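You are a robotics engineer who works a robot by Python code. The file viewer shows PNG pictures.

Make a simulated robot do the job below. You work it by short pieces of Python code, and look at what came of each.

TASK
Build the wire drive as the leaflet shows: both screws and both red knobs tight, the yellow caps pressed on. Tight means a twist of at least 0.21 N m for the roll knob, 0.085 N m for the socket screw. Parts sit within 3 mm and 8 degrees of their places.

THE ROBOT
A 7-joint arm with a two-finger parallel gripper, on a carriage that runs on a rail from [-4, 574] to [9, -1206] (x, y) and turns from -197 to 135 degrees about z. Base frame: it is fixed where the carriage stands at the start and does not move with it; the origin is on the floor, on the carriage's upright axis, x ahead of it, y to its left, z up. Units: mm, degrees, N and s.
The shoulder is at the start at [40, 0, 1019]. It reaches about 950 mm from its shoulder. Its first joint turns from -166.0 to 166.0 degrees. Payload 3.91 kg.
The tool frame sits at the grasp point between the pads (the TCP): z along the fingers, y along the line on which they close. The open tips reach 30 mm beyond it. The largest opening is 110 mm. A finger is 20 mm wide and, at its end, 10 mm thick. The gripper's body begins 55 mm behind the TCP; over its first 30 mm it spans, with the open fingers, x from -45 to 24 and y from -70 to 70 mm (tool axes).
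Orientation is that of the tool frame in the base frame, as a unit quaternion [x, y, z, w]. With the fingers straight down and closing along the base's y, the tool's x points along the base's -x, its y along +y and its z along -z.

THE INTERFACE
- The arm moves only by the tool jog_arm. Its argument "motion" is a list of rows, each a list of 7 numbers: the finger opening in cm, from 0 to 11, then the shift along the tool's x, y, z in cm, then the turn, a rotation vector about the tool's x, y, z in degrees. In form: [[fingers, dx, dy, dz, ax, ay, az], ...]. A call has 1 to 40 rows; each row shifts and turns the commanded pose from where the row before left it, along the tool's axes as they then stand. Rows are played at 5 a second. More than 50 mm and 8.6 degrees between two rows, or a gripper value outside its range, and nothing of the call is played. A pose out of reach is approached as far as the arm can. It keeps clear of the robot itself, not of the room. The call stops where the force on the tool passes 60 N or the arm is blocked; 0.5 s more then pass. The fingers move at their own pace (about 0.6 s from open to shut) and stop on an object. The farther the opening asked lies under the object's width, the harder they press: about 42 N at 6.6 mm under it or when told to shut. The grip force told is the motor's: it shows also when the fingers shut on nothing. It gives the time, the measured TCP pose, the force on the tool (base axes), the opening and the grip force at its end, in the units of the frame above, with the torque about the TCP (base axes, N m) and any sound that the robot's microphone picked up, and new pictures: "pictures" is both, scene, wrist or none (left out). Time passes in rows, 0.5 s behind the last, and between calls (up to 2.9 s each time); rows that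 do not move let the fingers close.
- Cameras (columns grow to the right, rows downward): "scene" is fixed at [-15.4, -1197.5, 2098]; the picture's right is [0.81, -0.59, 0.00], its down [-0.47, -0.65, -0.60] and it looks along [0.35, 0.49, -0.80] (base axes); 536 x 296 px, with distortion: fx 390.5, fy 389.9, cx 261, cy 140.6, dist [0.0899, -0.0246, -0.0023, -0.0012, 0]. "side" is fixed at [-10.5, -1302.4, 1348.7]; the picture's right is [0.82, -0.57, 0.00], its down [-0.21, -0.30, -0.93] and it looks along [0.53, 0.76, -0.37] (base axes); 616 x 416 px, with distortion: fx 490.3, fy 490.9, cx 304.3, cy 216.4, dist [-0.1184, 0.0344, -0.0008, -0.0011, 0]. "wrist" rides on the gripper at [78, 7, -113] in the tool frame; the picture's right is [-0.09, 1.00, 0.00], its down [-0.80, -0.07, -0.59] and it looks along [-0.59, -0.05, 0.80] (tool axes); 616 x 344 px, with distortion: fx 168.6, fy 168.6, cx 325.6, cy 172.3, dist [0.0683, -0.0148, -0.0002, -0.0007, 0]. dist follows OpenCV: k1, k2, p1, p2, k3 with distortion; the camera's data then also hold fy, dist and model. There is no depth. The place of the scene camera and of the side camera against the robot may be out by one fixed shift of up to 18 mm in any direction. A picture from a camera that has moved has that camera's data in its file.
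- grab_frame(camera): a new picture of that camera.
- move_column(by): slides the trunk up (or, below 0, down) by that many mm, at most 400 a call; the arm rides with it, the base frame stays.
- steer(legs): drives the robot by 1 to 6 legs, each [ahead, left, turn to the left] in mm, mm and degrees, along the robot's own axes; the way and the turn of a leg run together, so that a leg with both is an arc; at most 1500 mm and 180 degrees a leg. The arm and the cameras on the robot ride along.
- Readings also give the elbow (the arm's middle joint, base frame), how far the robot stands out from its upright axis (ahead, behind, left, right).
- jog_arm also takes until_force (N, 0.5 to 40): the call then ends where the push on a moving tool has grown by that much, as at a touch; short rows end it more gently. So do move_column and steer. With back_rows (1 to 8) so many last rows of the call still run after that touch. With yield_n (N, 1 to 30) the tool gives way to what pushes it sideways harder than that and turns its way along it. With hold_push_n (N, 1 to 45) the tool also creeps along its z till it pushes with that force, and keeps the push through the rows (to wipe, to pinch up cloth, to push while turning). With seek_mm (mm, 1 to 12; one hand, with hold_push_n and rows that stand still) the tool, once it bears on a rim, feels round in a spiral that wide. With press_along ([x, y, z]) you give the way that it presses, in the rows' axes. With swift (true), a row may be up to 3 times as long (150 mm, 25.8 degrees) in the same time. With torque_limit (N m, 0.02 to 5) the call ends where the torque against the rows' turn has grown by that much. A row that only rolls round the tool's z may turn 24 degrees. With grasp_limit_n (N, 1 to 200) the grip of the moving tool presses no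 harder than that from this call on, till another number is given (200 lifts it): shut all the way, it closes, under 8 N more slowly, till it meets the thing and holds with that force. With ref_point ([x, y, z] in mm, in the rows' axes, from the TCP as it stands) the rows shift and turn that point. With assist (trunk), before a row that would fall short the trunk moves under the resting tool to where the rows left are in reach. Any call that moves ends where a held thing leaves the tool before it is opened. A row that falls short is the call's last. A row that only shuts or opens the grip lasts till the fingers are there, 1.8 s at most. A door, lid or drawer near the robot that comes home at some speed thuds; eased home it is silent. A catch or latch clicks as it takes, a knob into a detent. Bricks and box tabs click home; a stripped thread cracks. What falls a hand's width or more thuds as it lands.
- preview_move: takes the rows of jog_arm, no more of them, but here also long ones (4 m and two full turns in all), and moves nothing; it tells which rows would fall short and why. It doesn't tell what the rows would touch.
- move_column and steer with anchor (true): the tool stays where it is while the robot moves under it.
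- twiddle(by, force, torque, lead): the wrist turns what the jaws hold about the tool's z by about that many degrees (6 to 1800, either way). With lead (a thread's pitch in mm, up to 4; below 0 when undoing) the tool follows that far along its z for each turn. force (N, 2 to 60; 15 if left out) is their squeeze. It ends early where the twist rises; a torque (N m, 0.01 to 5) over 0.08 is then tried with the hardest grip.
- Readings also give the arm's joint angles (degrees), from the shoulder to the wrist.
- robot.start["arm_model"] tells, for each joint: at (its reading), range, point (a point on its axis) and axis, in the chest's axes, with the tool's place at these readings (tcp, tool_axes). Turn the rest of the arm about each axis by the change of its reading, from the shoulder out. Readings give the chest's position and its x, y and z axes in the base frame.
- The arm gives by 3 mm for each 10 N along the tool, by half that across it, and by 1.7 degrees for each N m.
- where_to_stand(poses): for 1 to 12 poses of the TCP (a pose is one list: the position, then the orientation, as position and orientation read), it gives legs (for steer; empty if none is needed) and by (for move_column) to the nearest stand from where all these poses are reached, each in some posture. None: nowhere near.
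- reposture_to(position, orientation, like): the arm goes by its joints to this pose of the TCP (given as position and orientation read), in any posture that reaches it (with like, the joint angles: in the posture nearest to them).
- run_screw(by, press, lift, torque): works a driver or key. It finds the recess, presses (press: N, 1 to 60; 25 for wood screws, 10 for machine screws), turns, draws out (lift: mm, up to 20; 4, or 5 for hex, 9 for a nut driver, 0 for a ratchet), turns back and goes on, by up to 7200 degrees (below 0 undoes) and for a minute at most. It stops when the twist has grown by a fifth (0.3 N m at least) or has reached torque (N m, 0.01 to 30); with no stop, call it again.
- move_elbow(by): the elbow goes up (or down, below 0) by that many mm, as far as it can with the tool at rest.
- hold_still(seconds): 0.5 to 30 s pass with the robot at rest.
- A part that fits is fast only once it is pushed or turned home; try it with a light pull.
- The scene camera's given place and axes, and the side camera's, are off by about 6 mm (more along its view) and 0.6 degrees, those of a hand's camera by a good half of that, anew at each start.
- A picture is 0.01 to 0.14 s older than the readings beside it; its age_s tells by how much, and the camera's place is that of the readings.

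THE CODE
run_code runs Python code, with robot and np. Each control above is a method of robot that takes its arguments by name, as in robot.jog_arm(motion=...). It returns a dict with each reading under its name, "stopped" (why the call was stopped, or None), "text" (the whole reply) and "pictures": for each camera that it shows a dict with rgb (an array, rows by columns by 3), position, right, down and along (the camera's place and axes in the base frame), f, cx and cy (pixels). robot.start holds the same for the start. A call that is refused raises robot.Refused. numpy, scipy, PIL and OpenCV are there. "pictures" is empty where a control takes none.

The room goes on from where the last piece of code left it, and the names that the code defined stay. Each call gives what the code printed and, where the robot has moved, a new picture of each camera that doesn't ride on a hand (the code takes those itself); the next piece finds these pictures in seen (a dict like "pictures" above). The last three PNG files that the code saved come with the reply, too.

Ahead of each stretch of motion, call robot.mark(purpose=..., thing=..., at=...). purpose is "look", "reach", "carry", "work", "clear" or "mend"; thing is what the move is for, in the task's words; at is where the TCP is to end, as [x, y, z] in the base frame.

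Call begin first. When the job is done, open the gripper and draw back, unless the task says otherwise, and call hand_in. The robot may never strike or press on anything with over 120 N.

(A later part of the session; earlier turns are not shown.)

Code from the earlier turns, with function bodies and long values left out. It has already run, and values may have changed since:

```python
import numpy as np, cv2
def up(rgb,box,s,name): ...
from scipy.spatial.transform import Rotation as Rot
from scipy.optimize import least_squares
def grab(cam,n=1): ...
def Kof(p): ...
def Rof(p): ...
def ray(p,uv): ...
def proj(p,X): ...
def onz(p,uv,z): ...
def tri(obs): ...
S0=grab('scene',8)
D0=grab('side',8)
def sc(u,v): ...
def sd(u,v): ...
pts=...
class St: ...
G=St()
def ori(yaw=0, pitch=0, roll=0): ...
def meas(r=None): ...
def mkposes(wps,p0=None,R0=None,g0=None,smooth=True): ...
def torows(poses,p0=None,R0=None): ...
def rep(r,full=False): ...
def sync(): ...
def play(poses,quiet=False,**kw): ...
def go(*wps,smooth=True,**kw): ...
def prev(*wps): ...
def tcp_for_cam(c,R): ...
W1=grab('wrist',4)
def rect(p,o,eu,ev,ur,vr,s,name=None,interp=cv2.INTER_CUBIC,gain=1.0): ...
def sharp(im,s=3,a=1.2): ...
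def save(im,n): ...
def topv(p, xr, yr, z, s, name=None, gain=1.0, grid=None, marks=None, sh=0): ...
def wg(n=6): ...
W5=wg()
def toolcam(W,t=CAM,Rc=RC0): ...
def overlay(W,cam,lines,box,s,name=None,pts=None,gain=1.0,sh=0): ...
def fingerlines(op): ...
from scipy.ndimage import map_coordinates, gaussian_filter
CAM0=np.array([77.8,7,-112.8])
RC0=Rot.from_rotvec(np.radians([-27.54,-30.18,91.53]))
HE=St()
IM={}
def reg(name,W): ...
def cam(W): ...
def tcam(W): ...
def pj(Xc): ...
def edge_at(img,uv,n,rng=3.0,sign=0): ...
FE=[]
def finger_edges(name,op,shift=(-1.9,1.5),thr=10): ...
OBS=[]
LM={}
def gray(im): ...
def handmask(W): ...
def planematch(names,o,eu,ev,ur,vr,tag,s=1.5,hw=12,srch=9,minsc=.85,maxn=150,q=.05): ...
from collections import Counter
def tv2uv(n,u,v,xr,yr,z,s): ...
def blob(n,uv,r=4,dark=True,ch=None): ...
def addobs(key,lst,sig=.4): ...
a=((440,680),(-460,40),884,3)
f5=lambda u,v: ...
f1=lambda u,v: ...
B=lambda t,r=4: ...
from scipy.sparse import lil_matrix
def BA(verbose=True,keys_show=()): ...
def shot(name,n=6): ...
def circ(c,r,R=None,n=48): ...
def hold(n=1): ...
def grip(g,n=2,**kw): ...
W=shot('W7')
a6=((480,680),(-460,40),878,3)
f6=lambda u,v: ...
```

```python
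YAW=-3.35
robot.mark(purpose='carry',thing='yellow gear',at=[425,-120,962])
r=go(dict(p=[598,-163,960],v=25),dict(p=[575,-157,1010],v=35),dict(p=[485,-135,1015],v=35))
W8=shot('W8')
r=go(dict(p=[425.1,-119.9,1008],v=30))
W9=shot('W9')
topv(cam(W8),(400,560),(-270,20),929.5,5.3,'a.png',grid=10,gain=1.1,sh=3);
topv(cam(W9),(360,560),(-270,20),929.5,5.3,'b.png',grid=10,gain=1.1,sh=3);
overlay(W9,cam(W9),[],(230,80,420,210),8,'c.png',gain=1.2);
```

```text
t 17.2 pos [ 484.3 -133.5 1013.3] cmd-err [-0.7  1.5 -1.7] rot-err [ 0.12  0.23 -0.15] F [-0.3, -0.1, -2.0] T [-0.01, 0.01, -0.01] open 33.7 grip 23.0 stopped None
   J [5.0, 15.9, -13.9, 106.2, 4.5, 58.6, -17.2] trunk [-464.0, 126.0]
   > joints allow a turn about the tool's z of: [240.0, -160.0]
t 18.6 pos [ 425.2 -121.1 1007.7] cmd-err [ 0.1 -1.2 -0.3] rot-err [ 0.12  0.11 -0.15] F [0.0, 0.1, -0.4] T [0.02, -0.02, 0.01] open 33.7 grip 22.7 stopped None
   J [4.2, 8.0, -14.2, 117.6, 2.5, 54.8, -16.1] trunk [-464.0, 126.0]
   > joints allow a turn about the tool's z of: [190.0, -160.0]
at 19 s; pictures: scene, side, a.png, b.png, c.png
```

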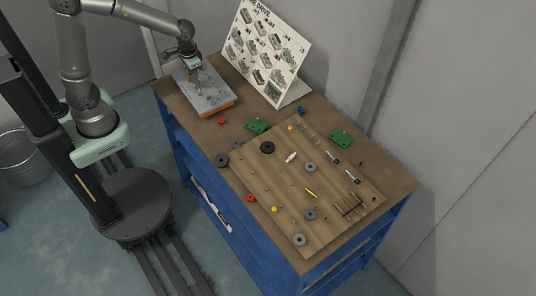

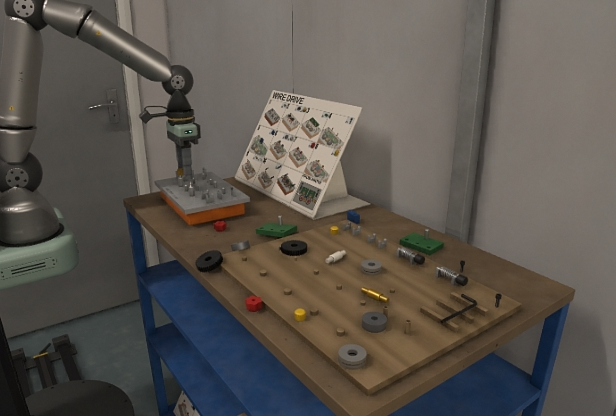

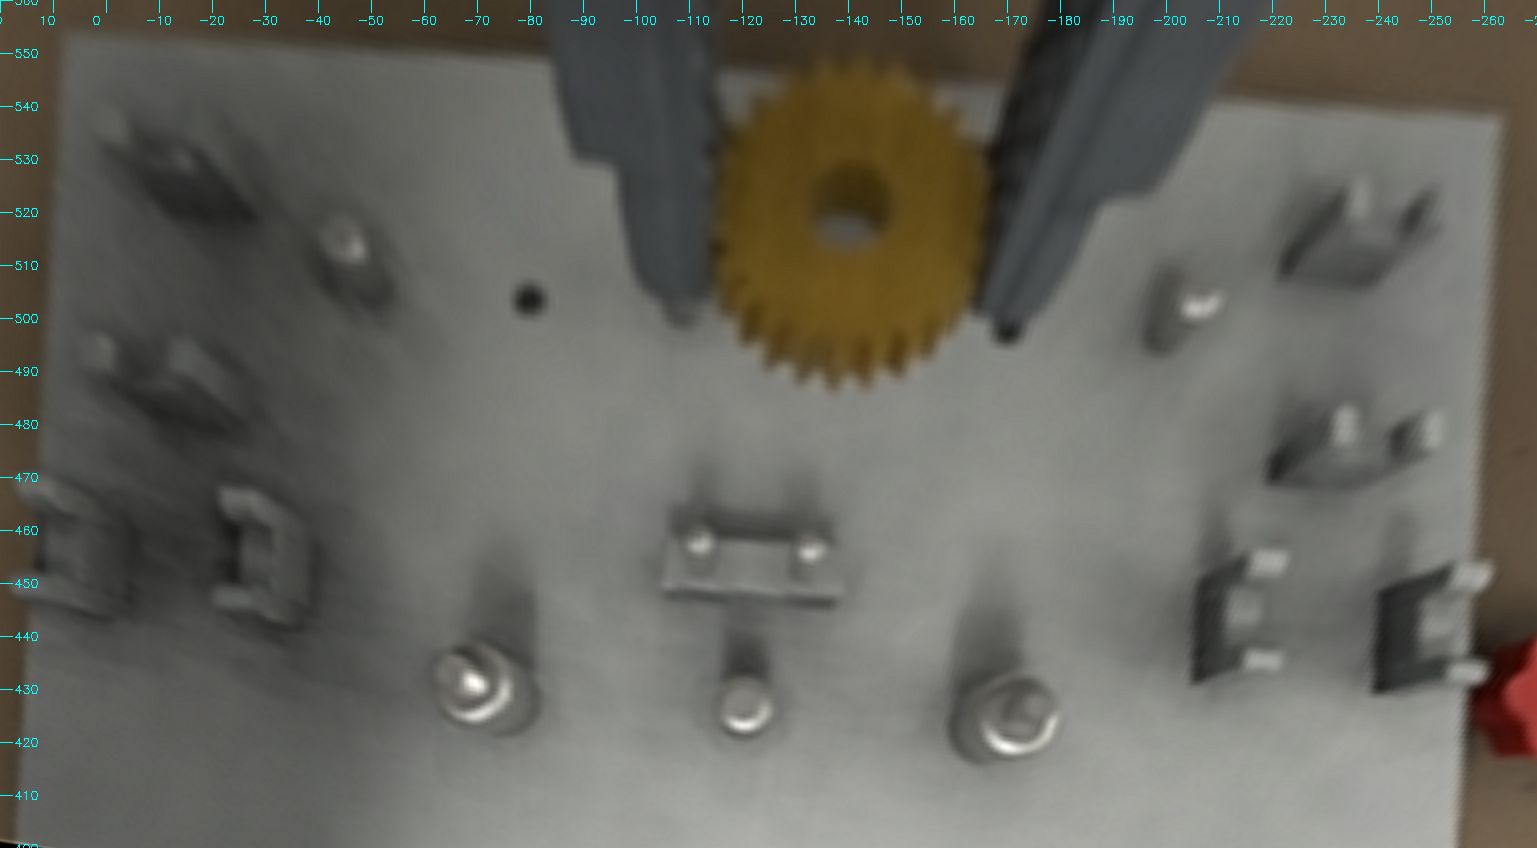

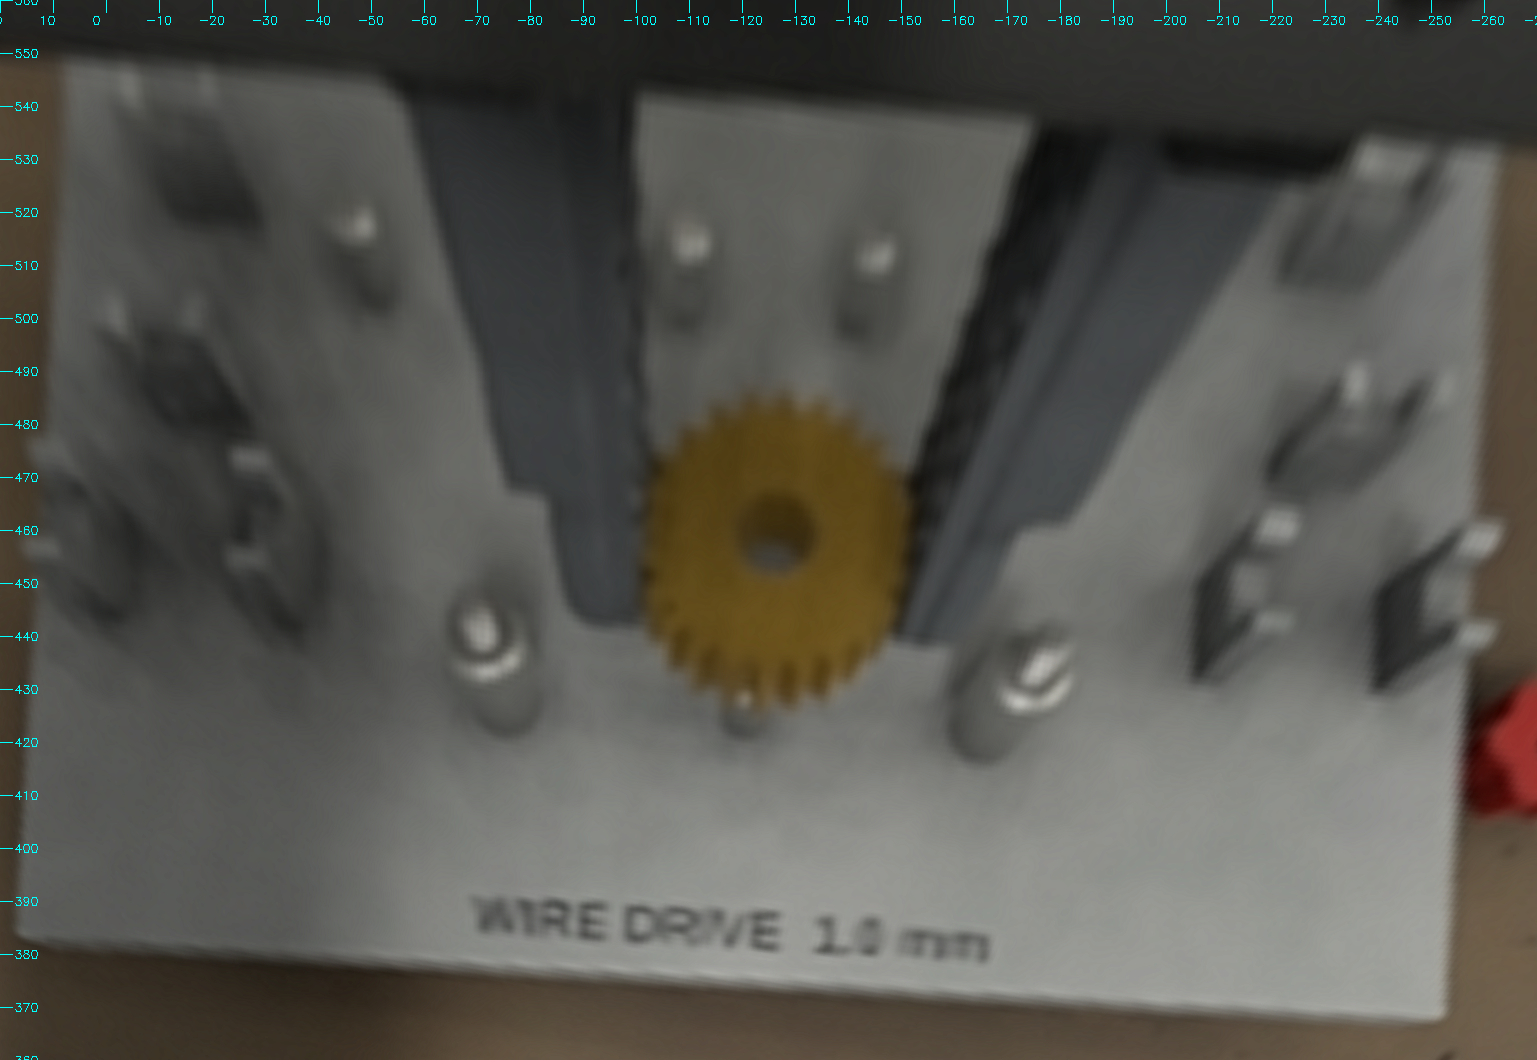

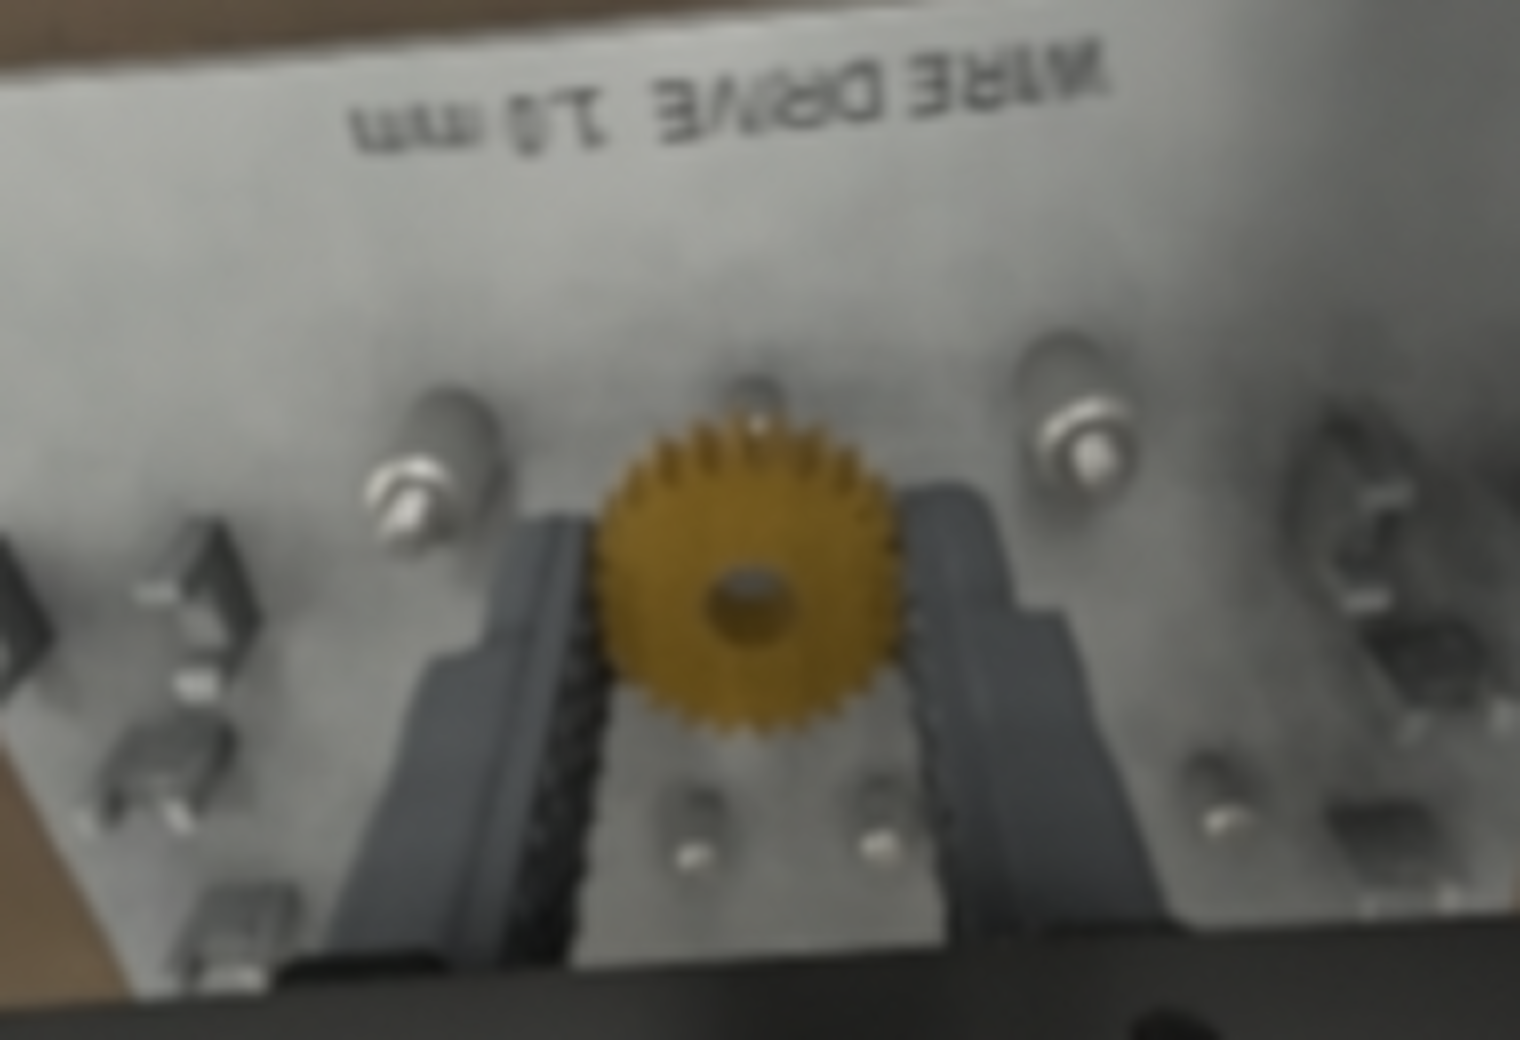

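```python
def lin(W):
    if 'lin' not in W: W['lin']=np.float32((W['acc']/255.)**2.2*255)
    return W['lin']
def fitcircle(W,c,ctr,r,R=None,ang=(0,360),n=36,rng=2.0,sign=0,thr=1.0,fixr=False,its=3,img=None,show=False):
    img=lin(W) if img is None else img;R=R or Rot.identity();ctr=np.array(ctr,float);A=np.radians(np.linspace(ang[0],ang[1],n,endpoint=False)) if np.ndim(ang[0])==0 else np.radians(np.concatenate([np.linspace(a,b,n//len(ang)) for a,b in ang]))
    D=R.apply(np.c_[np.cos(A),np.sin(A),0*A]);T=R.apply(np.c_[-np.sin(A),np.cos(A),0*A]);ex,ey=R.apply([1,0,0]),R.apply([0,1,0]);nz=R.apply([0,0,1])
    for it in range(its):
        pts=[]
        for d,t in zip(D,T):
            uv,u2,u3=proj(c,[ctr+r*d,ctr+r*d+.1*t,ctr+(r+1)*d]);tg=(u2-uv)/np.linalg.norm(u2-uv);nn=np.array([-tg[1],tg[0]])
            if nn@(u3-uv)<0: nn=-nn
            e,s=edge_at(img,uv,nn,rng if it==0 else min(rng,1.5),sign)
            if e is None or s<thr: continue
            o,dd=ray(c,uv+e*nn);X=o+dd*((ctr-o)@nz)/(dd@nz);pts.append([(X-ctr)@ex,(X-ctr)@ey])
        pts=np.array(pts)
        if len(pts)<5: print('few');return ctr,r
        f=least_squares(lambda x:np.r_[np.hypot(pts[:,0]-x[0],pts[:,1]-x[1])-x[2],(x[2]-r)*(100 if fixr else 0.01)],[0,0,r],loss='cauchy',f_scale=.25)
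        ctr=ctr+f.x[0]*ex+f.x[1]*ey;r=f.x[2]
    print('circle',ctr,'r %.2f n %d mad %.2f'%(r,len(pts),np.median(np.abs(f.fun))))
    return ctr,r
PL=St();PL.x=np.array([460.3,-122.6,929.5,-3.33,85,135.]) # x y z yaw halfU halfV
def pl(u,v,h=0):
    a=np.radians(PL.x[3]);return np.array([PL.x[0]+u*np.cos(a)-v*np.sin(a),PL.x[1]+u*np.sin(a)+v*np.cos(a),PL.x[2]+h])
def topl(X):
    a=np.radians(PL.x[3]);d=np.array(X,float)-PL.x[:3];return np.array([d[0]*np.cos(a)+d[1]*np.sin(a),-d[0]*np.sin(a)+d[1]*np.cos(a),d[2]])
PE=[]
def plate_edges(name,rng=2.5,thr=2.0,holes=(1,-1),extra=None):
    global PE
    PE=[e for e in PE if e[0]!=name]
    W=IM[name];c=cam(W);img=lin(W);m=cv2.erode(handmask(W),np.ones((9,9),np.uint8),borderValue=0);cl=topl(c['position']);k=Counter()
    if extra is not None: m=m&extra
    for ax,sg in((0,1),(0,-1),(1,1),(1,-1)):
        half=PL.x[4+ax]
        # when the side face is visible, the silhouette is its lower edge: use the top edge only if seen from inside
        if cl[ax]*sg>half-2: continue
        for t in np.linspace(-.96,.96,41 if ax==0 else 27):
            f=np.array([sg,t]) if ax==0 else np.array([t,sg]);X=pl(*(f*PL.x[4:6]));d=np.array([0,1.]) if ax==0 else np.array([1.,0]);o=np.array([sg,0.]) if ax==0 else np.array([0.,sg])
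            if ((X-c['position'])@c['along'])<20: continue
            uv,u2,u3=proj(c,[X,pl(*(f*PL.x[4:6]+d)),pl(*(f*PL.x[4:6]+o))])
            if not(5<uv[0]<610 and 5<uv[1]<338) or m[int(uv[1]),int(uv[0])]==0: continue
            tg=(u2-uv)/np.linalg.norm(u2-uv);nn=np.array([-tg[1],tg[0]])
            if nn@(u3-uv)<0: nn=-nn
            e,s=edge_at(img[...,2],uv,nn,rng,-1)
            if e is not None and s>thr: PE.append((name,f,np.zeros(2),uv+e*nn,nn,.35));k[(ax,sg)]+=1
    for sg in holes:
        X=pl(40,45*sg);uv=proj(c,X)[0]
        if 6<uv[0]<610 and 6<uv[1]<338 and m[int(uv[1]),int(uv[0])]:
            b=blob(name,uv,4.5)
            if np.linalg.norm(b-uv)<2:
                for nn in np.eye(2): PE.append((name,np.zeros(2),np.array([40,45.*sg]),b,nn,.15))
                k[('h',sg)]+=1
    print(name,dict(k))
import scipy.sparse as sp
from scipy.sparse.linalg import spsolve
from scipy.optimize._numdiff import approx_derivative,group_columns
def BA(verbose=True,keys_show=(),its=6):
    obs=[o for o in OBS if o[1] in LM];names=sorted({o[0] for o in obs}|{e[0] for e in PE});keys=sorted({o[1] for o in obs})
    ni={n:i for i,n in enumerate(names)};ki={k:i for i,k in enumerate(keys)}
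    oi=np.array([ni[o[0]] for o in obs]);ok=np.array([ki[o[1]] for o in obs]);uv=np.array([o[2] for o in obs]);sg=np.array([o[3] for o in obs])
    P0=np.array([IM[n]['p0'] for n in names]);R0=Rot.concatenate([IM[n]['R0'] for n in names])
    FX=np.array([f[0] for f in FE]);Fu=np.array([f[1] for f in FE]);Fn=np.array([f[2] for f in FE]);Fs=np.array([f[3] for f in FE])
    ei=np.array([ni[e[0]] for e in PE]);Ef,Eo,Eu,En,Es=[np.array([e[j] for e in PE]) for j in range(1,6)]
    N=len(names);o1=14;o2=o1+6*N;n1=2*len(obs);n2=n1+len(PE);nn=n2+len(FE)
    def res(x):
        t=CAM0+x[:3];Rc=Rot.from_rotvec(np.radians(x[3:6]))*RC0;d=x[o1:o2].reshape(N,6);X=x[o2:].reshape(-1,3)
        Rt=Rot.from_rotvec(np.radians(d[:,3:]))*R0;Pt=P0+d[:,:3]
        Xt=Rt[oi].inv().apply(X[ok]-Pt[oi]);e=(pj(Rc.inv().apply(Xt-t))-uv)/sg[:,None]
        L=Ef*x[12:14]+Eo;Xp=Rot.from_euler('z',x[11],degrees=True).apply(np.c_[L,0*L[:,0]])+x[8:11]
        ep=((pj(Rc.inv().apply(Rt[ei].inv().apply(Xp-Pt[ei])-t))-Eu)*En).sum(1)/Es
        Xf=FX.copy();Xf[:,1]+=Fs*x[7]
        ef=(((pj(Rc.inv().apply(Xf-t))-Fu)*Fn).sum(1)-x[6])/.6
        return np.r_[e.ravel(),ep,ef,x[:3]/3,x[3:6]/.4,x[6]/.6,x[7]/.4,(x[12:14]-[85,135])/.3,(d/[.45,.45,.45,.09,.09,.09]).ravel()]
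    d0=np.array([np.r_[IM[n]['P']-IM[n]['p0'],np.degrees((IM[n]['Rr']*IM[n]['R0'].inv()).as_rotvec())] for n in names])
    x=np.r_[HE.t-CAM0,np.degrees((HE.R*RC0.inv()).as_rotvec()),0,0,PL.x,d0.ravel(),np.array([LM[k] for k in keys]).ravel()]
    m=len(res(x));S=np.zeros((m,len(x)),bool);S[:,:o1]=1
    for j in range(len(obs)): S[2*j:2*j+2,o1+6*oi[j]:o1+6*oi[j]+6]=1;S[2*j:2*j+2,o2+3*ok[j]:o2+3*ok[j]+3]=1
    for j in range(len(PE)): S[n1+j,o1+6*ei[j]:o1+6*ei[j]+6]=1
    for j in range(6*N): S[m-6*N+j,o1+j]=1
    S=sp.csr_matrix(S);grp=group_columns(S)
    for it in range(its):
        r=res(x);J=approx_derivative(res,x,method='2-point',abs_step=1e-4,sparsity=(S,grp));w=np.ones(m);w[:nn]=1/(1+(r[:nn]/(2 if it<2 else 1))**2)
        H=(J.T@sp.diags(w)@J+1e-6*sp.eye(len(x))).tocsc();x=x-spsolve(H,J.T@(w*r))
    r=res(x);HE.t=CAM0+x[:3];HE.R=Rot.from_rotvec(np.radians(x[3:6]))*RC0;d=x[o1:o2].reshape(N,6);PL.x=x[8:14].copy()
    for n,i in ni.items(): IM[n]['P']=P0[i]+d[i,:3];IM[n]['Rr']=Rot.from_rotvec(np.radians(d[i,3:]))*R0[i]
    for k,i in ki.items(): LM[k]=x[o2+3*i:o2+3*i+3]
    C=np.linalg.inv(H.toarray());sd_=np.sqrt(np.diag(C));e=r[:n1].reshape(-1,2)*sg[:,None];ep=r[n1:n2]*Es
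    print('HE',x[:8],'sd',sd_[:8],'\nPL',PL.x,'sd',sd_[8:14],'med px %.3f %.3f'%(np.median(np.abs(e)),np.median(np.abs(ep))))
    for n,i in ni.items():
        if verbose is True or (verbose and n in verbose): print(n,d[i],(oi==i).sum(),(ei==i).sum(),'true-cmd',IM[n]['P']-IM[n].get('cp',0),np.degrees((IM[n]['Rr']*IM[n]['cR'].inv()).as_rotvec()) if 'cR' in IM[n] else '')
    for k in keys_show: print(k,LM[k],'sd',sd_[o2+3*ki[k]:o2+3*ki[k]+3],[(obs[j][0],np.round(e[j],1).tolist()) for j in np.where(ok==ki[k])[0]])
for n in('W1','W5','W6','W8','W9'): plate_edges(n)
BA(keys_show=['yg','spot'])
fitcircle(W9,tcam(W9),[0,0,20],5,ang=(90,270),sign=1,thr=.3)
fitcircle(IM['W7'],tcam(W9),[0,0,20],5,sign=1,thr=.3)
print(pl(-35,0))
topv(cam(W8),(405,475),(-185,-55),PL.x[2],11,'a.png',grid=10,gain=1.3,marks=[(*pl(-35,0)[:2],4.5),(*pl(-35,45)[:2],6),(*pl(-35,-45)[:2],6)]);
topv(cam(W9),(405,475),(-185,-55),PL.x[2],11,'b.png',grid=10,gain=1.3,marks=[(*pl(-35,0)[:2],4.5),(*pl(-35,45)[:2],6),(*pl(-35,-45)[:2],6)]);
```

```text
W1 {(0, 1): 41, (1, 1): 19, (1, -1): 22, ('h', 1): 1, ('h', -1): 1}
W5 {(0, 1): 41, (1, 1): 4, (1, -1): 8}
W6 {(0, 1): 37, (1, -1): 6}
W8 {(0, 1): 12, (0, -1): 8, (1, 1): 21, (1, -1): 25, ('h', 1): 1}
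W9 {(1, 1): 21, (1, -1): 20}
HE [ 2.77  1.07  0.51 -0.28 -0.47 -0.25  0.71  0.33] sd [0.27 0.23 0.41 0.07 0.07 0.07 0.19 0.24] 
PL [ 460.35 -122.17  929.15   -3.35   84.81  135.06] sd [0.38 0.29 0.45 0.07 0.13 0.18] med px 0.021 0.064
W1 [ 0.53 -0.    0.48 -0.01 -0.08  0.06] 46 86 true-cmd [-0.06 -0.82  0.77] [-0.02  0.02  0.07]
W2 [ 0.17 -0.14  0.14  0.   -0.01  0.01] 24 0 true-cmd [ 1.31 -1.95 -1.1 ] [-0.1  -0.03 -0.14]
W3 [-0.17 -0.18 -0.36 -0.01  0.   -0.  ] 52 0 true-cmd [ 0.83 -0.09  1.79] [-0.19  0.01 -0.12]
W4 [-0.55 -0.07  0.2   0.    0.02 -0.03] 83 0 true-cmd [-1.51 -0.24 -0.62] [ 0.18 -0.22 -0.07]
W5 [-0.22 -0.27 -0.07 -0.05  0.02 -0.  ] 42 53 true-cmd [ 0.67  0.07 -0.22] [-0.14 -0.29 -0.15]
W6 [ 0.51  0.18  0.04  0.01 -0.01  0.01] 5 43 true-cmd [-0.23 -0.81  0.89] [ 0.16  0.1  -0.12]
W8 [-0.29  0.19 -0.7  -0.01 -0.    0.03] 0 68 true-cmd [-1.14  0.91 -1.99] [ 0.13  0.17 -0.14]
W9 [ 0.02  0.3   0.29  0.04  0.01 -0.  ] 0 41 true-cmd [ 0.52 -0.53  0.09] [ 0.16  0.13 -0.12]
yg [ 597.53 -163.34  891.47] sd [1.48 0.39 2.61] [('W5', [0.1, -0.0]), ('W1', [0.0, -0.2]), ('W6', [-0.0, 0.1])]
spot [ 574.88 -349.09  878.72] sd [0.65 1.24 1.11] [('W5', [0.1, -0.0]), ('W1', [-0.0, -0.1]), ('W6', [-0.0, 0.0])]
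circle [ 0.49 -0.13 20.  ] r 5.06 n 36 mad 0.10
circle [ 0.8  -0.14 20.  ] r 5.40 n 36 mad 0.00
[ 425.41 -120.13  929.15]
at 19 s; pictures: a.png, b.png
```

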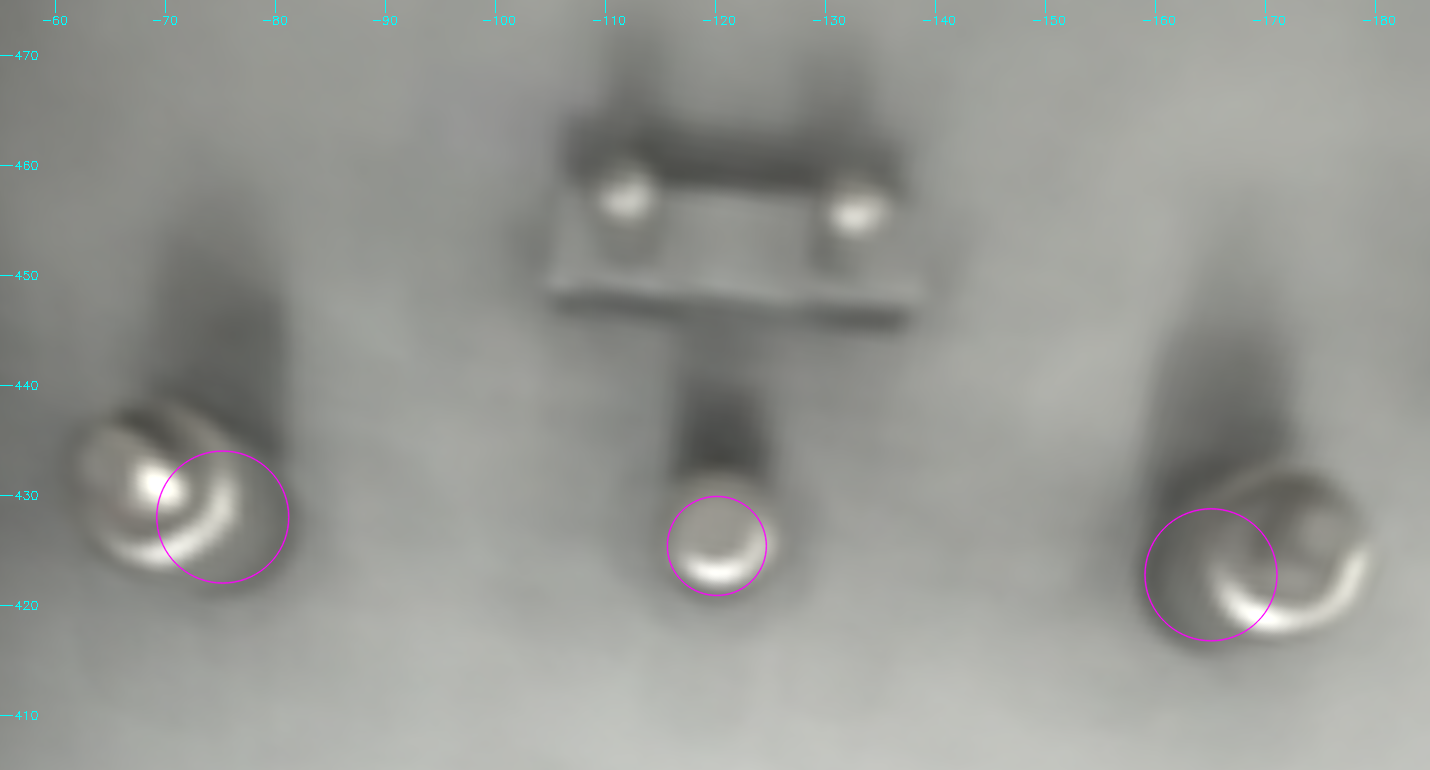

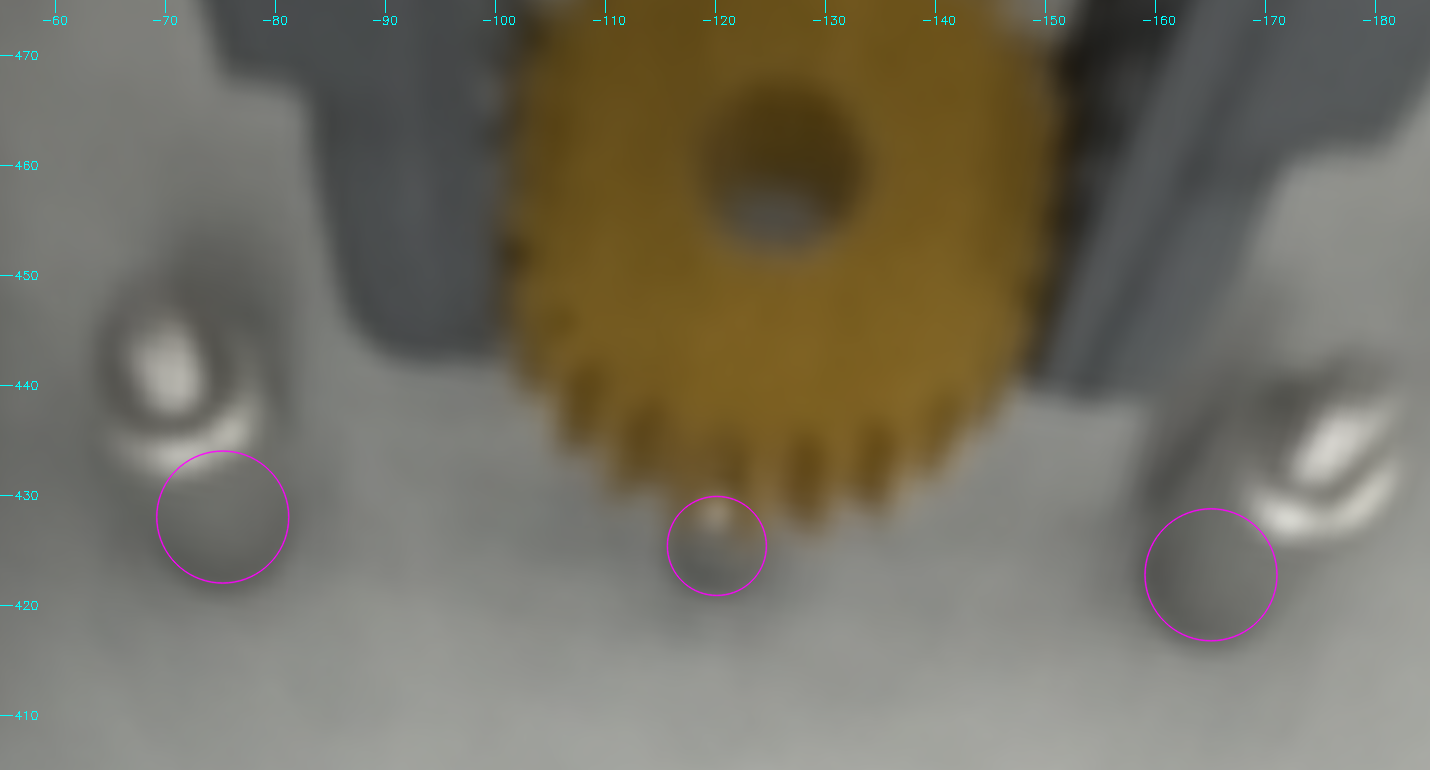

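```python
def locate(name,verbose=True,rng=2.5,**kw):
    # pose of the tool in this picture against the plate (priors: the readings)
    plate_edges(name,rng=rng,**kw);W=IM[name];E=[e for e in PE if e[0]==name]
    X=np.array([pl(*(e[1]*PL.x[4:6]+e[2])) for e in E]);U=np.array([e[3] for e in E]);Nn=np.array([e[4] for e in E]);Sg=np.array([e[5] for e in E])
    def res(d):
        Rt=Rot.from_rotvec(np.radians(d[3:]))*W['R0']
        return np.r_[((pj(HE.R.inv().apply(Rt.inv().apply(X-W['p0']-d[:3])-HE.t))-U)*Nn).sum(1)/Sg,d/[.6,.6,.6,.12,.12,.12]]
    f=least_squares(res,np.zeros(6),loss='soft_l1');W['P']=W['p0']+f.x[:3];W['Rr']=Rot.from_rotvec(np.radians(f.x[3:]))*W['R0']
    if verbose: print(name,'fix',f.x,'med',np.round(np.median(np.abs(f.fun[:-6]*Sg)),2),'true',W['P'],'true-cmd',W['P']-W['cp'],np.degrees((W['Rr']*W['cR'].inv()).as_rotvec()))
    return W
def held(W,pt): return W['P']+W['Rr'].apply(pt)
r=go(dict(p=[425.3,-119.8,984],v=10))
W=shot('W10');locate('W10')
hb=np.array([0.1,-0.1,33.2]);print('gear bottom in plate frame',topl(held(W,hb)))
overlay(W,cam(W),[circ(pl(-35,0),5),circ(pl(-35,45),6.5),circ(pl(-35,-45),6.5)],(230,80,420,210),8,'c.png',gain=1.2);
```

```text
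t 19.9 pos [ 426.8 -119.8  982.1] cmd-err [ 1.5  0.  -1.9] rot-err [ 0.12  0.11 -0.15] F [0.1, 0.7, -1.3] T [0.01, 0.0, 0.02] open 33.7 grip 22.5 stopped None
   J [4.6, 10.2, -14.0, 119.4, 3.2, 50.9, -16.9] trunk [-464.0, 126.0]
   > joints allow a turn about the tool's z of: [250.0, -160.0]
W10 {(1, 1): 17, (1, -1): 17}
W10 fix [-0.03 -0.8   0.18 -0.06  0.01  0.01] med 0.06 true [ 426.45 -120.9   983.32] true-cmd [ 1.15 -1.1  -0.68] [ 0.09  0.13 -0.13]
gear bottom in plate frame [-34.09  -0.76  20.97]
at 20 s; pictures: scene, side, c.png
```

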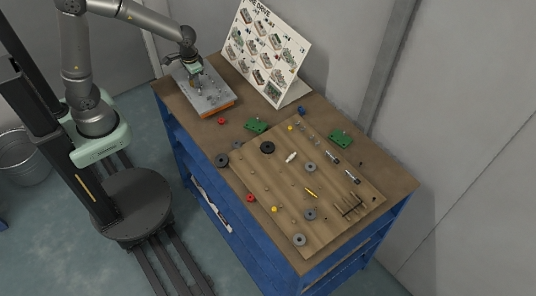

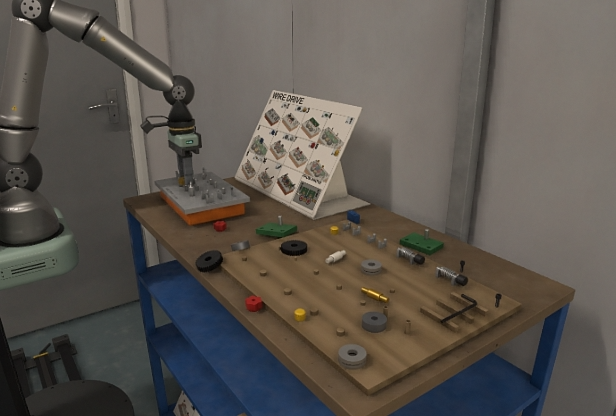

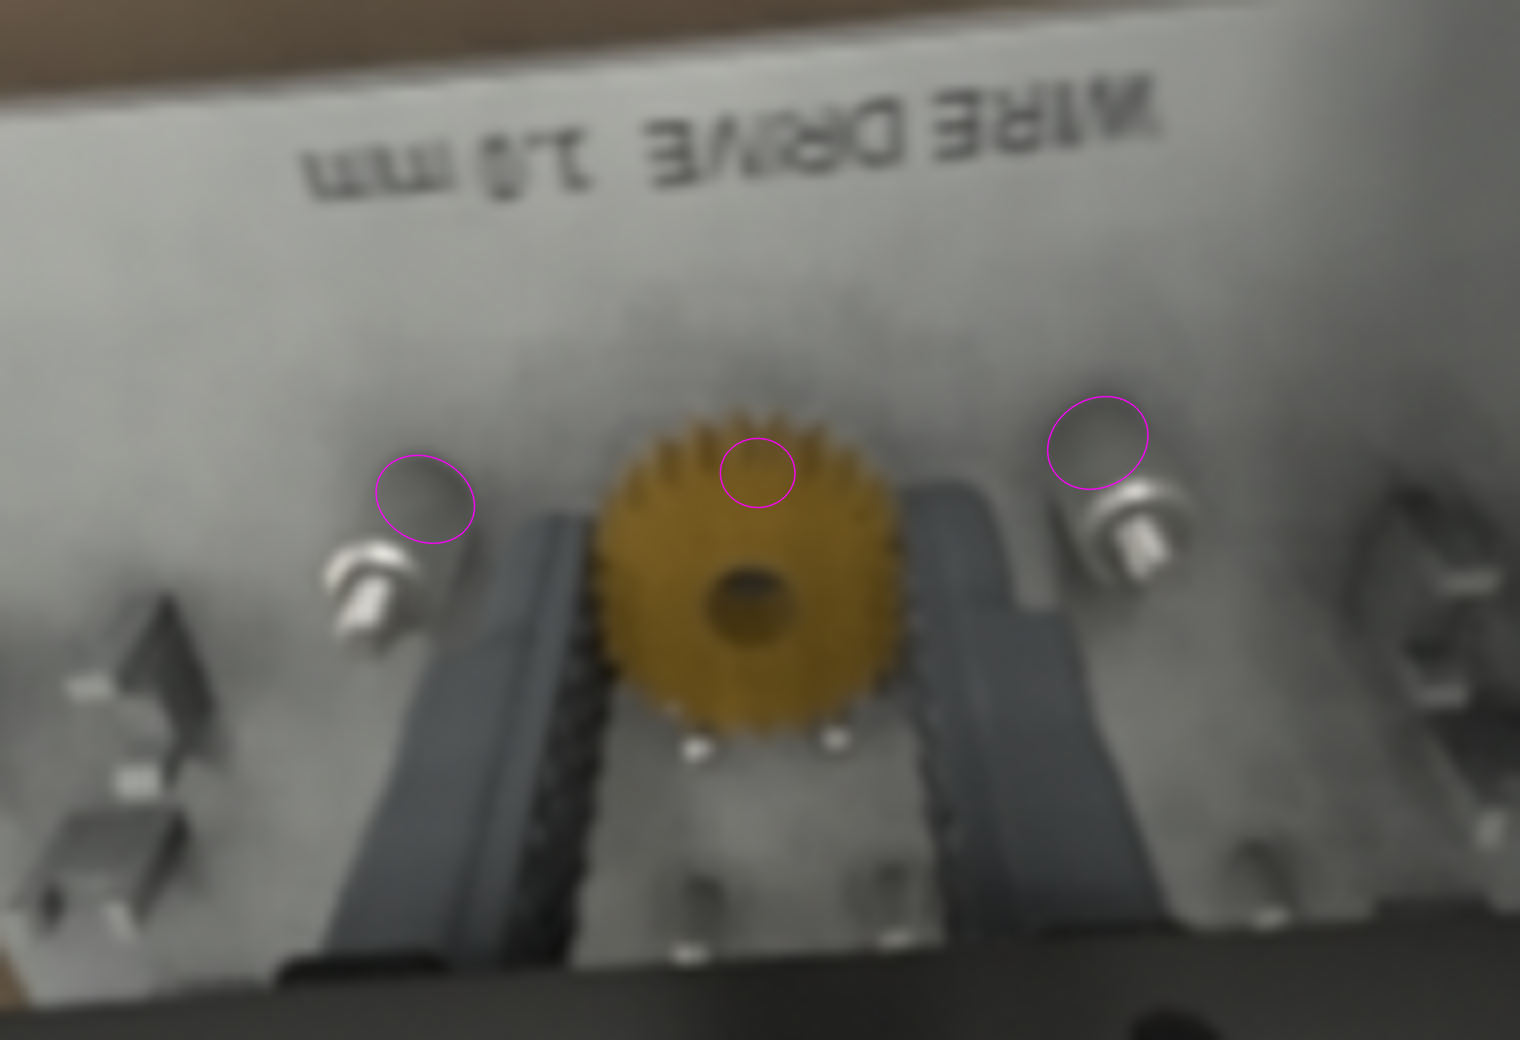

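```python
def plvec(du,dv,dz=0): return pl(du,dv,dz)-pl(0,0,0)
p=G.p+plvec(-0.9,0.7)
r=go(dict(p=p+[0,0,-2],v=5),dict(p=[p[0],p[1],960.5],v=3),smooth=False,until_force=6)
W=shot('W11');locate('W11');print('gear bottom in plate frame',topl(held(W,hb)))
overlay(W,cam(W),[circ(pl(-35,0),5),circ(pl(-35,45),6.5),circ(pl(-35,-45),6.5)],(230,80,420,210),8,'c.png',gain=1.2);
```

```text
t 22.0 pos [ 425.5 -120.7  962. ] cmd-err [ 1.06 -1.65  1.5 ] rot-err [ 0.12  0.11 -0.15] F [0.5, -0.6, 2.8] T [-0.03, 0.05, -0.01] open 33.7 grip 22.5 stopped None
   J [4.8, 12.1, -13.8, 121.1, 3.9, 47.4, -17.3] trunk [-464.0, 126.0]
   > joints allow a turn about the tool's z of: [250.0, -160.0]
W11 {(1, 1): 10, (1, -1): 14}
W11 fix [-0.02 -0.44 -0.48 -0.04  0.01  0.05] med 0.07 true [ 425.24 -119.94  961.44] true-cmd [ 0.79 -0.89  0.94] [ 0.11  0.15 -0.08]
gear bottom in plate frame [-35.38   0.14  -0.91]
at 22 s; pictures: scene, side, c.png
```

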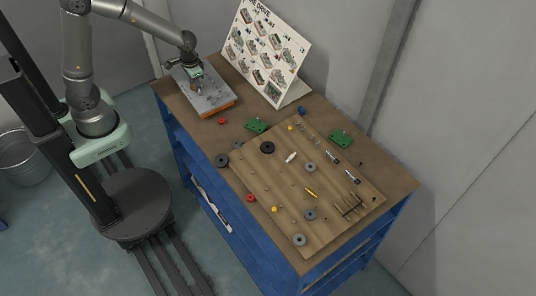

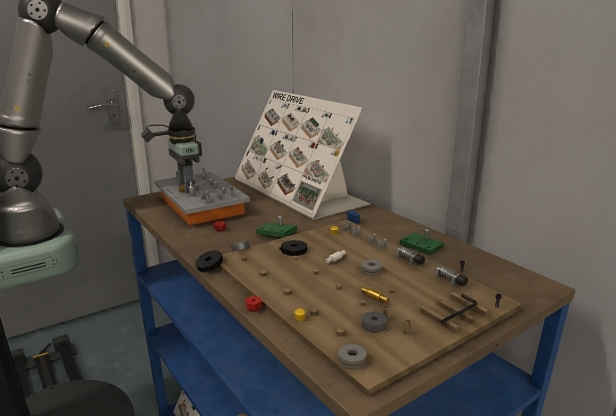

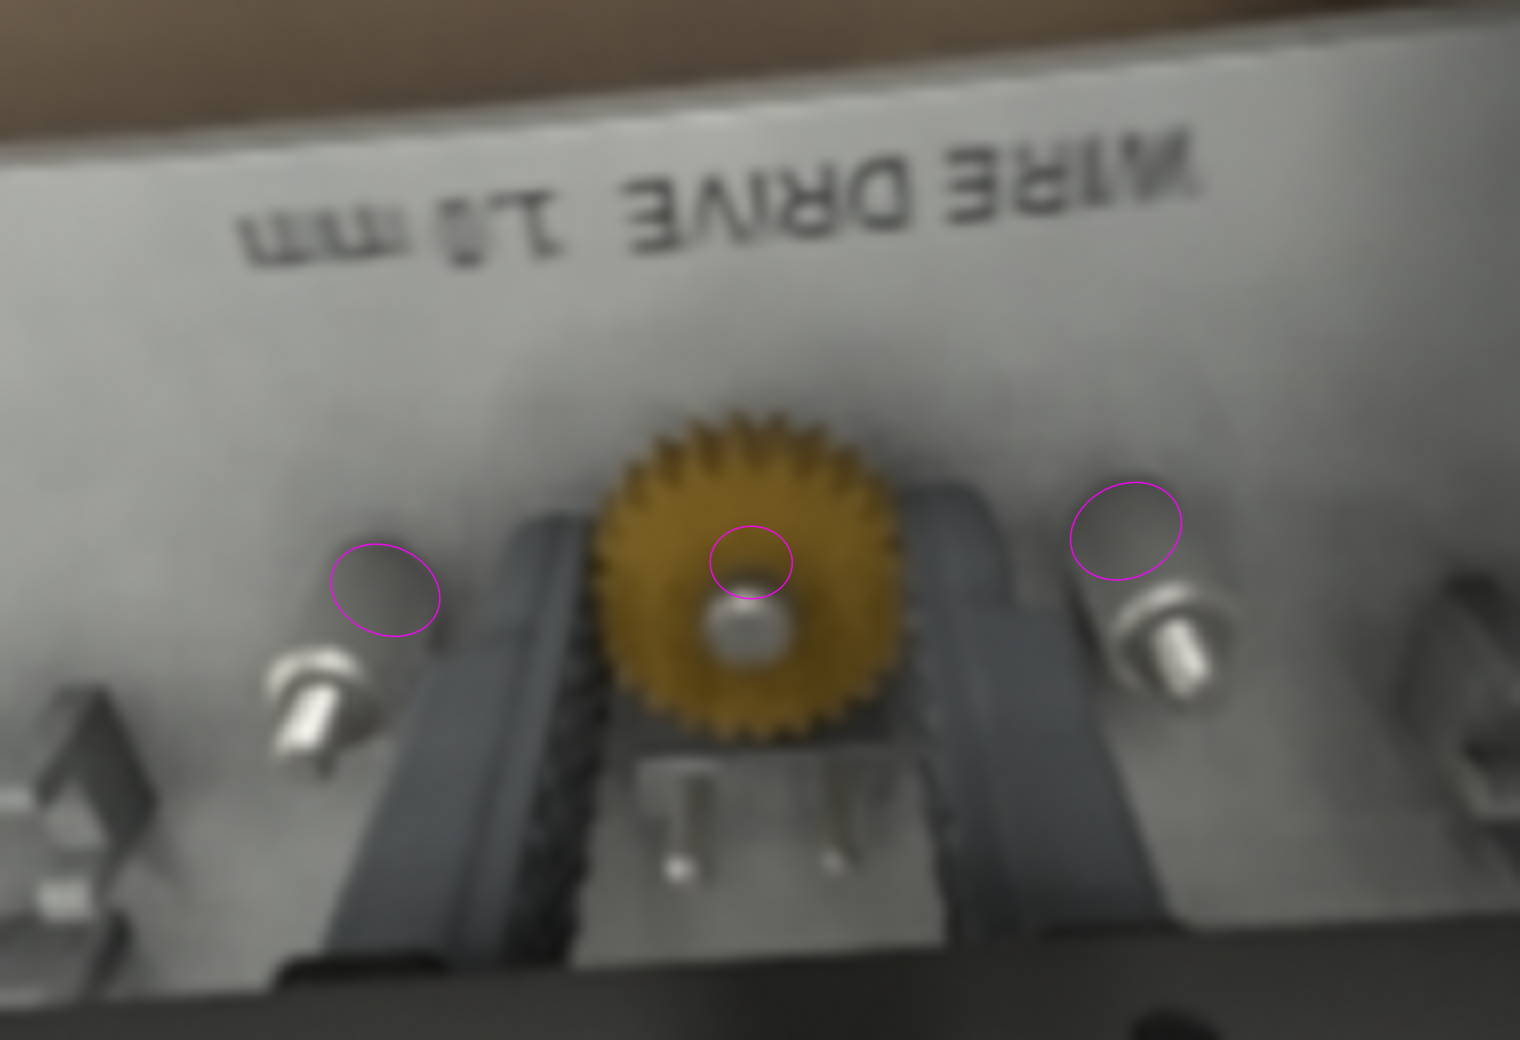

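```python
ZT=879.2
# calibrate the fixed cameras with points known from the hand camera
known={'pFR':(pl(85,-135),(388,393),(358,148)),'pNR':(pl(-85,-135),(243,459),(165,183)),'pNL':(pl(-85,135),(122,295),(75,97)),
 'yg':([597.5,-163.3,891.2],(387,331),(368,138)),'g1a':(LM['g1a'],(425,508),(399,233)),'g1m':(LM['g1m'],(452,510),(427,238)),'g1b':(LM['g1b'],(478,518),(457,240))}
def movecam(p,x):
    q=dict(p);M=Rot.from_rotvec(np.radians(x[3:])).as_matrix()@Rof(p);q.update(position=np.array(p['position'])+x[:3],right=M[:,0],down=M[:,1],along=M[:,2]);return q
names=['tableFR','trayFR','roll1','roll2','prs','red1','red2','gear1','gear2','cap1','cap2','leafBR']
w1obs={'red2':(446/2,86/2),'gear1':(233/2,210/2),'roll2':(148/2,292/2),'cap2':(371/2,315/2),'tableFR':(206/2,424/2)}
X0=np.array([tri([(S0,sc(*pts[k][0])),(D0,sd(*pts[k][1]))])[0] for k in names])
def res(x):
    s=movecam(S0,np.r_[x[:3]+x[3:6],x[6:9]]);d=movecam(D0,np.r_[x[:3]+x[9:12],x[12:15]]);X=x[15:].reshape(-1,3);e=[]
    for k,(P_,a,b) in known.items(): e+=list((proj(s,P_)[0]-sc(*a))/.5)+list((proj(d,P_)[0]-sd(*b))/.7)
    for k,Xk in zip(names,X):
        e+=list((proj(s,Xk)[0]-sc(*pts[k][0]))/.4)+list((proj(d,Xk)[0]-sd(*pts[k][1]))/.5)
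        if k in w1obs: e+=list((proj(cam(W1),Xk)[0]-np.array(w1obs[k])+.25)/.6)
    e.append((X[0,2]-ZT)/1.5)
    return np.r_[e,x[:3]/10,x[3:6]/5,x[6:9]/.5,x[9:12]/5,x[12:15]/.5]
f=least_squares(res,np.r_[np.zeros(15),X0.ravel()],loss='soft_l1');x=f.x;print(x[:15],np.median(abs(f.fun)))
SX=np.r_[x[:3]+x[3:6],x[6:9]];DX=np.r_[x[:3]+x[9:12],x[12:15]];SC=movecam(S0,SX);DC=movecam(D0,DX)
for k,Xk in zip(names,x[15:].reshape(-1,3)): print(k,Xk)
more={'scr1':((883,653),(997,334)),'scr2':((937,794),(1106,435)),'g2a':((767,545),(829,268)),'g2m':((791,559),(864,279)),'g2b':((815,577),(902,291)),'g2post':((816,528),(890,239)),'blue':((645,432),(670,187)),'prs2':((383,577),(330,276)),
'white':((604,627),(618,318)),'brass':((684,770),(735,434)),'t1knob':((786,646),(868,326)),'t2knob':((870,727),(995,389))}
for k,(a,b) in more.items(): print(k,*tri([(SC,sc(*a)),(DC,sd(*b))]))
q=lambda R:[float(v) for v in R.as_quat()]
poses=[[755,-645,950]+q(ori(0)),[725,-785,960]+q(ori(0)),[665,-905,960]+q(ori(0)),[505,-17,1010]+q(ori(90)),[329,-462,915]+q(ori(0)),[330,-648,915]+q(ori(0))]
print(robot.where_to_stand(poses=poses)['text'])
topv(cam(W1),(380,620),(-640,-330),903,4.5,'a.png',grid=20,gain=1.3)
topv(SC,(280,620),(-640,-330),903,3,'b.png',grid=20,gain=1.5);
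```

```text
[-1.78 -4.7  -1.07 -2.36 -0.25  1.53 -0.2   0.07  0.27  1.8  -0.82 -1.84  0.09  0.51  0.14] 0.2762626788550836
tableFR [ 861.5  -951.65  874.24]
trayFR [ 713.58 -925.73  884.86]
roll1 [ 368.71 -872.3   905.77]
roll2 [ 576.56 -678.3   903.68]
prs [ 453.39 -824.91  905.92]
red1 [ 331.01 -649.67  895.41]
red2 [ 432.4  -301.85  898.  ]
gear1 [ 502.55 -516.97  903.32]
gear2 [ 329.76 -463.53  899.67]
cap1 [ 369.2  -737.43  903.65]
cap2 [ 627.7  -493.32  903.33]
leafBR [ 658.4  -372.27  880.42]
scr1 [ 735.19 -774.53  901.77] [0.1, 0.1]
scr2 [ 663.56 -908.54  913.82] [0.3, 0.3]
g2a [ 740.63 -614.29  889.56] [0.0, 0.0]
g2m [ 749.82 -640.21  887.69] [0.9, 0.9]
g2b [ 754.53 -671.02  888.37] [2.5, 2.5]
g2post [ 778.96 -637.18  911.46] [0.4, 0.4]
blue [ 729.86 -439.87  901.71] [0.6, 0.6]
prs2 [ 412.35 -440.22  905.77] [2.0, 2.0]
white [ 548.06 -603.23  899.47] [0.4, 0.4]
brass [ 511.93 -761.42  897.75] [0.4, 0.4]
t1knob [ 667.24 -719.88  905.77] [0.8, 0.8]
t2knob [ 669.07 -825.48  904.85] [0.1, 0.1]
legs: None
by: None
at 22 s; pictures: scene, side, a.png, b.png
```

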